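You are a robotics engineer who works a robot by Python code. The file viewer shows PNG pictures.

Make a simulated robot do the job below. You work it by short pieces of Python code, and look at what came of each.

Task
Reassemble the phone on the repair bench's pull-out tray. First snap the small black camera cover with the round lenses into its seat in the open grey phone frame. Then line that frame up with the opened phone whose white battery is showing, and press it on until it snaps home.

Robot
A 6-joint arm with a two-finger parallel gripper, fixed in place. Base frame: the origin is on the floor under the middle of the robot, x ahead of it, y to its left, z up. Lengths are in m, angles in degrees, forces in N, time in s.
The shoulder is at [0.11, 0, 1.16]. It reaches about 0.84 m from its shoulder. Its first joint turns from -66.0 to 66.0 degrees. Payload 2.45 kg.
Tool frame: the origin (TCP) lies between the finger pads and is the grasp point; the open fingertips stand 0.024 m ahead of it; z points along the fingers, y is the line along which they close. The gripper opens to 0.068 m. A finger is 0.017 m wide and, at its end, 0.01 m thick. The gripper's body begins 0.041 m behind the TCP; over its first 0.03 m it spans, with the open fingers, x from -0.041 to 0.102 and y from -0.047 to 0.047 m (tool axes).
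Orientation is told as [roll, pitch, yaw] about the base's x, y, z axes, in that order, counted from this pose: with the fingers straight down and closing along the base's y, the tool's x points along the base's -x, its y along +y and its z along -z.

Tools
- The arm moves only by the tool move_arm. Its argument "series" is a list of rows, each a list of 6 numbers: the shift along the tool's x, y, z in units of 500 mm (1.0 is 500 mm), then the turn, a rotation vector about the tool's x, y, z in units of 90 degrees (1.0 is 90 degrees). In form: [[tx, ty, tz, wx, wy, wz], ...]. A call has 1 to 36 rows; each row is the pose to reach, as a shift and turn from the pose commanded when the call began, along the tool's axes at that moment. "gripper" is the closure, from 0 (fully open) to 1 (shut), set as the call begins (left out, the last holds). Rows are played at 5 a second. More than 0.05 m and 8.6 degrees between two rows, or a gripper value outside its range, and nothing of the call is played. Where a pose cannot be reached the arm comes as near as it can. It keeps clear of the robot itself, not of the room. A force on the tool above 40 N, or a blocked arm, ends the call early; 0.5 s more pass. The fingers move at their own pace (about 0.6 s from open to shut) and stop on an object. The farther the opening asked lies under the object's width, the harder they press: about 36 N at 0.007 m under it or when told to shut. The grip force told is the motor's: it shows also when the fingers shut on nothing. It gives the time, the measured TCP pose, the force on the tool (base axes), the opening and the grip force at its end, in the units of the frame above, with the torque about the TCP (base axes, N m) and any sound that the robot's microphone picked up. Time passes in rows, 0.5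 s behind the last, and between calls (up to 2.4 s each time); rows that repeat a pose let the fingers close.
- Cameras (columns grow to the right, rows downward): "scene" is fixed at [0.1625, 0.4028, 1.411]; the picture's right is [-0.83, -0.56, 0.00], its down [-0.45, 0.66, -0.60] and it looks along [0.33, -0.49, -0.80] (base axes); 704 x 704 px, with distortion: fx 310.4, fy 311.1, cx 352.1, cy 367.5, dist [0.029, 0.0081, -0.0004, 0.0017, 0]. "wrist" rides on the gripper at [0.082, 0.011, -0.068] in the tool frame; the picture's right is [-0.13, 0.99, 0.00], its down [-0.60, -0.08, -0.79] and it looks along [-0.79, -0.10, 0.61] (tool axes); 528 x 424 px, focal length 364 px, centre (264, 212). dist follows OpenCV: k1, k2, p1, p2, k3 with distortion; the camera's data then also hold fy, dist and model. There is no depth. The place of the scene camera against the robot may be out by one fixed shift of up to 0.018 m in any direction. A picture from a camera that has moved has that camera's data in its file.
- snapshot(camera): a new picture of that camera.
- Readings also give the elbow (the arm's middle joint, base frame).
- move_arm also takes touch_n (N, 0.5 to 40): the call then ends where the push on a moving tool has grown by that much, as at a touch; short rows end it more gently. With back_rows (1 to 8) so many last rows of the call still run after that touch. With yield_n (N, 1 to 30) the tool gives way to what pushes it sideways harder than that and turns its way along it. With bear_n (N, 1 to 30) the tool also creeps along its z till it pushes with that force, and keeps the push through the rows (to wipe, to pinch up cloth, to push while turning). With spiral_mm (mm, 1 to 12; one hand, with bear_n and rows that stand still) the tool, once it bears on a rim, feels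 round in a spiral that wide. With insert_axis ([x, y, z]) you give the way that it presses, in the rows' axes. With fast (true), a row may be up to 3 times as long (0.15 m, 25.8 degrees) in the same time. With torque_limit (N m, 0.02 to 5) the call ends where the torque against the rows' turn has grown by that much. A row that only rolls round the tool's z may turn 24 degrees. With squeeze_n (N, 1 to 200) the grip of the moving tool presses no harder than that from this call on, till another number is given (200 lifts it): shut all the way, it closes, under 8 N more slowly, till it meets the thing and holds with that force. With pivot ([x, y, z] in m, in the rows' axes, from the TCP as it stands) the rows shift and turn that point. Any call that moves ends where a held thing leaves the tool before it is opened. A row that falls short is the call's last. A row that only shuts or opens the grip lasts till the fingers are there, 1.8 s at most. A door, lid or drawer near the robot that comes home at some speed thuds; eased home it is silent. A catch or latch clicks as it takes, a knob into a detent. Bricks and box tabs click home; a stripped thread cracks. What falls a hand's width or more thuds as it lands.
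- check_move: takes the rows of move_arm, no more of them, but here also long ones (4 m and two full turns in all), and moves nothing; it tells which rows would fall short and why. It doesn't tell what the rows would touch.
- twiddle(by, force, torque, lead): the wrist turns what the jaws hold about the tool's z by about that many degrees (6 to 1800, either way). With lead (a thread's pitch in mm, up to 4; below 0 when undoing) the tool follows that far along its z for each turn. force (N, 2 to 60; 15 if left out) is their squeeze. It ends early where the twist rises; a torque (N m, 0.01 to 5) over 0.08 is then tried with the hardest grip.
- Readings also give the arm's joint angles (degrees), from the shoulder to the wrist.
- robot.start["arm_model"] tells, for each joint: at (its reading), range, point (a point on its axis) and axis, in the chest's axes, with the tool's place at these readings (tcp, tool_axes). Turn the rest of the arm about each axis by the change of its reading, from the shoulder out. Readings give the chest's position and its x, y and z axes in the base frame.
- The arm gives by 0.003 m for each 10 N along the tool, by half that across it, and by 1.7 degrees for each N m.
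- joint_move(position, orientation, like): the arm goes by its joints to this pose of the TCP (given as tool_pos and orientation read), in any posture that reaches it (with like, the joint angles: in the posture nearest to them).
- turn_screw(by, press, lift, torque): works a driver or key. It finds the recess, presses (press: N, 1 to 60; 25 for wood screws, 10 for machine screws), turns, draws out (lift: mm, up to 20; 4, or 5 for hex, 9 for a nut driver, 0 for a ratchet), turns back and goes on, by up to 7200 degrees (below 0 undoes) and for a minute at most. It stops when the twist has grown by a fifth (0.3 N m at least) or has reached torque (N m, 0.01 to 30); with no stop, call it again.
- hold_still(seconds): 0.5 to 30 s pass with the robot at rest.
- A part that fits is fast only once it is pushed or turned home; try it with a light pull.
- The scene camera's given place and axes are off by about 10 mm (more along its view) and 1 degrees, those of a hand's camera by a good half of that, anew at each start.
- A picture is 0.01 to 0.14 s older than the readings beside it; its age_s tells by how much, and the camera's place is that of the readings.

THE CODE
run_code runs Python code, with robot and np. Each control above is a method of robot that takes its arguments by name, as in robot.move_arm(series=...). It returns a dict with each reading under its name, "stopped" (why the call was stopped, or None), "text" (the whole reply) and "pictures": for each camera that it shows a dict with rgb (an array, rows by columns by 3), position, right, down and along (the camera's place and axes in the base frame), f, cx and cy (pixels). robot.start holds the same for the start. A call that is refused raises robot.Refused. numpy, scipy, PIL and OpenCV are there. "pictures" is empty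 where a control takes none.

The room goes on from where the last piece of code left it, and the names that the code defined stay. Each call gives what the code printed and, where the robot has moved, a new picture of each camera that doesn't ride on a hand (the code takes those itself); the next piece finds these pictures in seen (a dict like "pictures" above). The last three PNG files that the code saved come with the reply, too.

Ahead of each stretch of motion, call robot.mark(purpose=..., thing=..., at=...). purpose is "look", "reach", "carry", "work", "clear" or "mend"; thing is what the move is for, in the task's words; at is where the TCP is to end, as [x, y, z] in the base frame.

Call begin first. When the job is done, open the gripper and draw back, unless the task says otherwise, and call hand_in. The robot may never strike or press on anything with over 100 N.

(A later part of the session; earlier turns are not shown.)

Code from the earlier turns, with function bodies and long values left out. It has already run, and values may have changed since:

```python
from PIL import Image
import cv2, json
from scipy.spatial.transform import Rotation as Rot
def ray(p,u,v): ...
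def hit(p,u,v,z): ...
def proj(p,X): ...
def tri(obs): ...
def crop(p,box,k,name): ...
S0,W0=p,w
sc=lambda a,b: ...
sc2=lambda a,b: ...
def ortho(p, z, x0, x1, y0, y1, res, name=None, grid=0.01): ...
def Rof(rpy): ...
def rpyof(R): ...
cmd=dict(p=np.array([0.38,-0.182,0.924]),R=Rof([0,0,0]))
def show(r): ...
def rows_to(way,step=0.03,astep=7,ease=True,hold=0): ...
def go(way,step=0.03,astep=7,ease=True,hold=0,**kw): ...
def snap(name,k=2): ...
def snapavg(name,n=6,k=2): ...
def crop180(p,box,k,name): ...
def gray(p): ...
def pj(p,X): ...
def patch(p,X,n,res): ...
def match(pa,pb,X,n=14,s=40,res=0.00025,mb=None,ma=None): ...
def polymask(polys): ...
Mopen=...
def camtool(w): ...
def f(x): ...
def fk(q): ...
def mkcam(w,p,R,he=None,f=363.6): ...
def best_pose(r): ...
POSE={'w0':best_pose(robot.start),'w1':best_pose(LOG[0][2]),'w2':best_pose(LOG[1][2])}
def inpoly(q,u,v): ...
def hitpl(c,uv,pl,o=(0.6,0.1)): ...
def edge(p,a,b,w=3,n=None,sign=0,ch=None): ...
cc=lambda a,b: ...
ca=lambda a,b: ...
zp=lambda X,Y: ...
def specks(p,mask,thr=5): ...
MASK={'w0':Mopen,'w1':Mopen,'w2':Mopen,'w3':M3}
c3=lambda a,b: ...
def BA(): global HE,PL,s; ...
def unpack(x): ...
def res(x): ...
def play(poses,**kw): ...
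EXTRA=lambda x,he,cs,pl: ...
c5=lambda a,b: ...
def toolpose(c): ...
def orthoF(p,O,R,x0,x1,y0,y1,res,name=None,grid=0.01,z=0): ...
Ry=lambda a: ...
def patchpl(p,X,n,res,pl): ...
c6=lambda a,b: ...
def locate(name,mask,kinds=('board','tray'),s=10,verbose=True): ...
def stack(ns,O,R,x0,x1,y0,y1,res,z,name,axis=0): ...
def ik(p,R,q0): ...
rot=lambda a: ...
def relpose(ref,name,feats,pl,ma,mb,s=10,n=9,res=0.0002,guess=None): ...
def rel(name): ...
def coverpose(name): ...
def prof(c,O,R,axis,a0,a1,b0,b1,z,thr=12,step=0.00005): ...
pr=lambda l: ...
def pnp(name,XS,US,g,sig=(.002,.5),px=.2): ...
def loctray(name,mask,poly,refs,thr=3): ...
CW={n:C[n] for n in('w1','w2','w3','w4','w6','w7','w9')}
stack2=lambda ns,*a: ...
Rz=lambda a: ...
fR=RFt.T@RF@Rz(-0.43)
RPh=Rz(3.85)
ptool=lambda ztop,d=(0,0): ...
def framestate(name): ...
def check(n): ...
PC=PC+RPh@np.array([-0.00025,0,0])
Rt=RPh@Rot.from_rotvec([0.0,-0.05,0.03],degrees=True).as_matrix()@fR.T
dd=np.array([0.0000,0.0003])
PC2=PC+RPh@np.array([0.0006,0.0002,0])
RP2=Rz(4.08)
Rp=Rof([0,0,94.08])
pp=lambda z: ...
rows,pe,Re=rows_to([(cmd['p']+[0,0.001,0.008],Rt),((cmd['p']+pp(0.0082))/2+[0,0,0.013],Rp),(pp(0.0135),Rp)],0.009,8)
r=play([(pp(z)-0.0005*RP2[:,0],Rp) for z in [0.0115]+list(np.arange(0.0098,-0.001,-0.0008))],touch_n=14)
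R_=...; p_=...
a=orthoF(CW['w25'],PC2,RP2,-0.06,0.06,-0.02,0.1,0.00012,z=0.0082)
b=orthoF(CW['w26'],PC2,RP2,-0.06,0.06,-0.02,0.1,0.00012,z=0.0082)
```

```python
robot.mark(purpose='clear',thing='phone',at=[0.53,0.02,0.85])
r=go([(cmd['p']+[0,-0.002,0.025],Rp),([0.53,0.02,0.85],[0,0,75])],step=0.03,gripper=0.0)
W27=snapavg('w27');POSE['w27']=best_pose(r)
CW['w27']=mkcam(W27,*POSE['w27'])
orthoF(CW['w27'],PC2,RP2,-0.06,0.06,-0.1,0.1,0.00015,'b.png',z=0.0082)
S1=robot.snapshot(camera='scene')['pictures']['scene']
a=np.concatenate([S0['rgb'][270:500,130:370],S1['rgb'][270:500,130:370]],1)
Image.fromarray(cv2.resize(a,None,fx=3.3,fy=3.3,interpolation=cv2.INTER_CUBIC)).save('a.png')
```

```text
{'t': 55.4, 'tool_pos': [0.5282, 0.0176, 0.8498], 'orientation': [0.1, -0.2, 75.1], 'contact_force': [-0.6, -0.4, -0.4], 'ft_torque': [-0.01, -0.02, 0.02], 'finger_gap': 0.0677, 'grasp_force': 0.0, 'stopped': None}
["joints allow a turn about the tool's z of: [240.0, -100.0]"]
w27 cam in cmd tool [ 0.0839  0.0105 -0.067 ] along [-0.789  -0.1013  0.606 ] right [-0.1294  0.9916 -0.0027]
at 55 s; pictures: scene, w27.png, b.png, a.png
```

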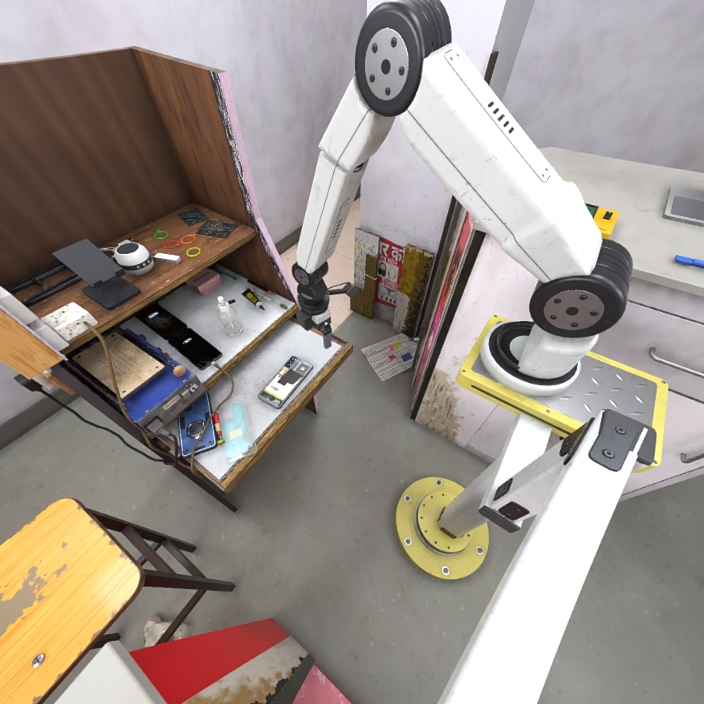

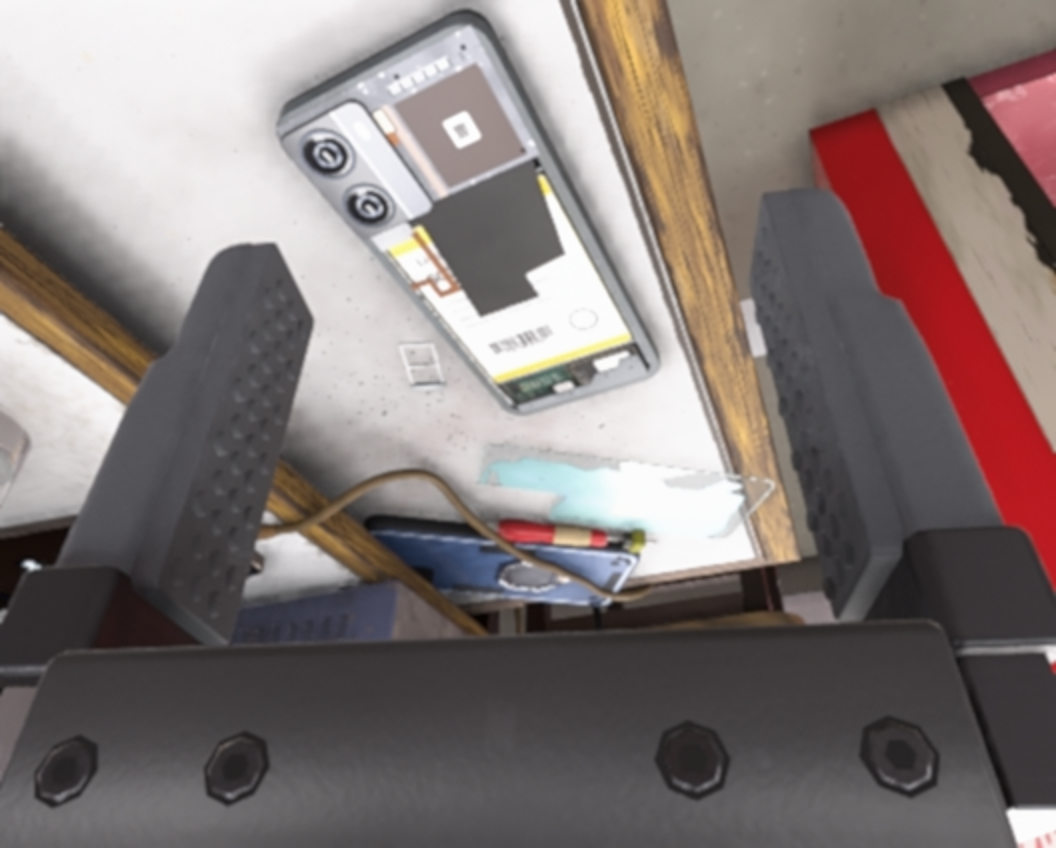

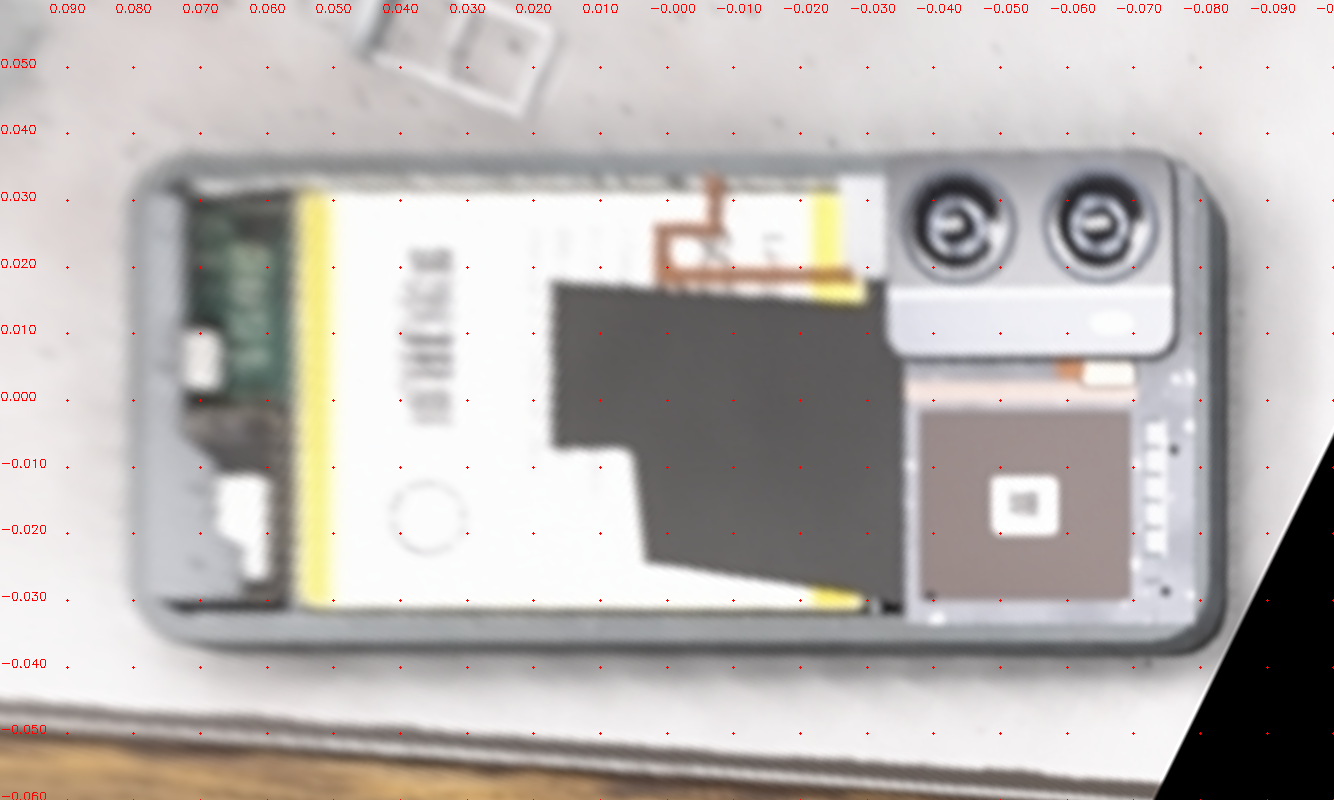

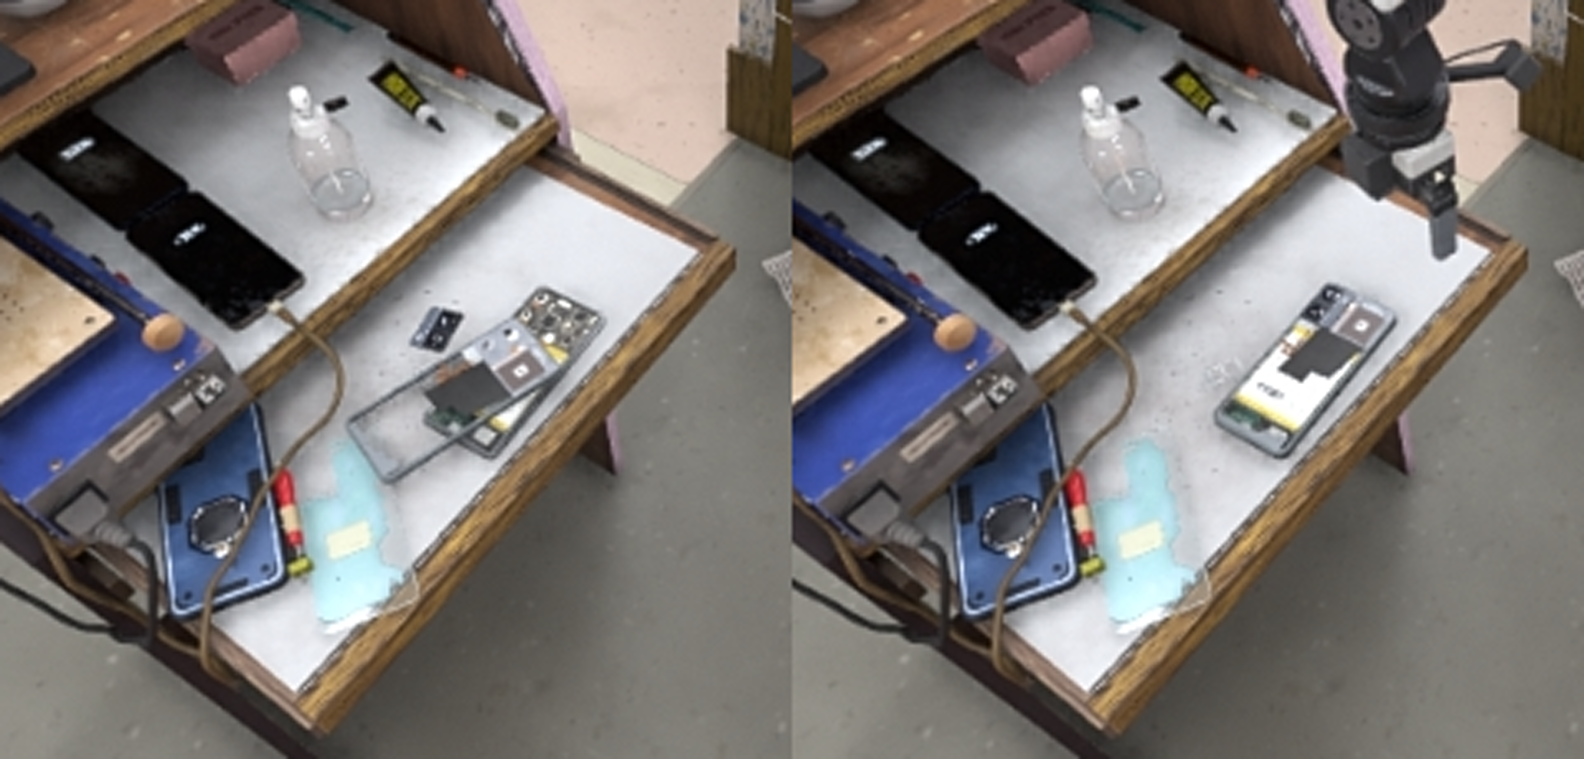

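Request:
hand_in()

```text
Handed in.
```

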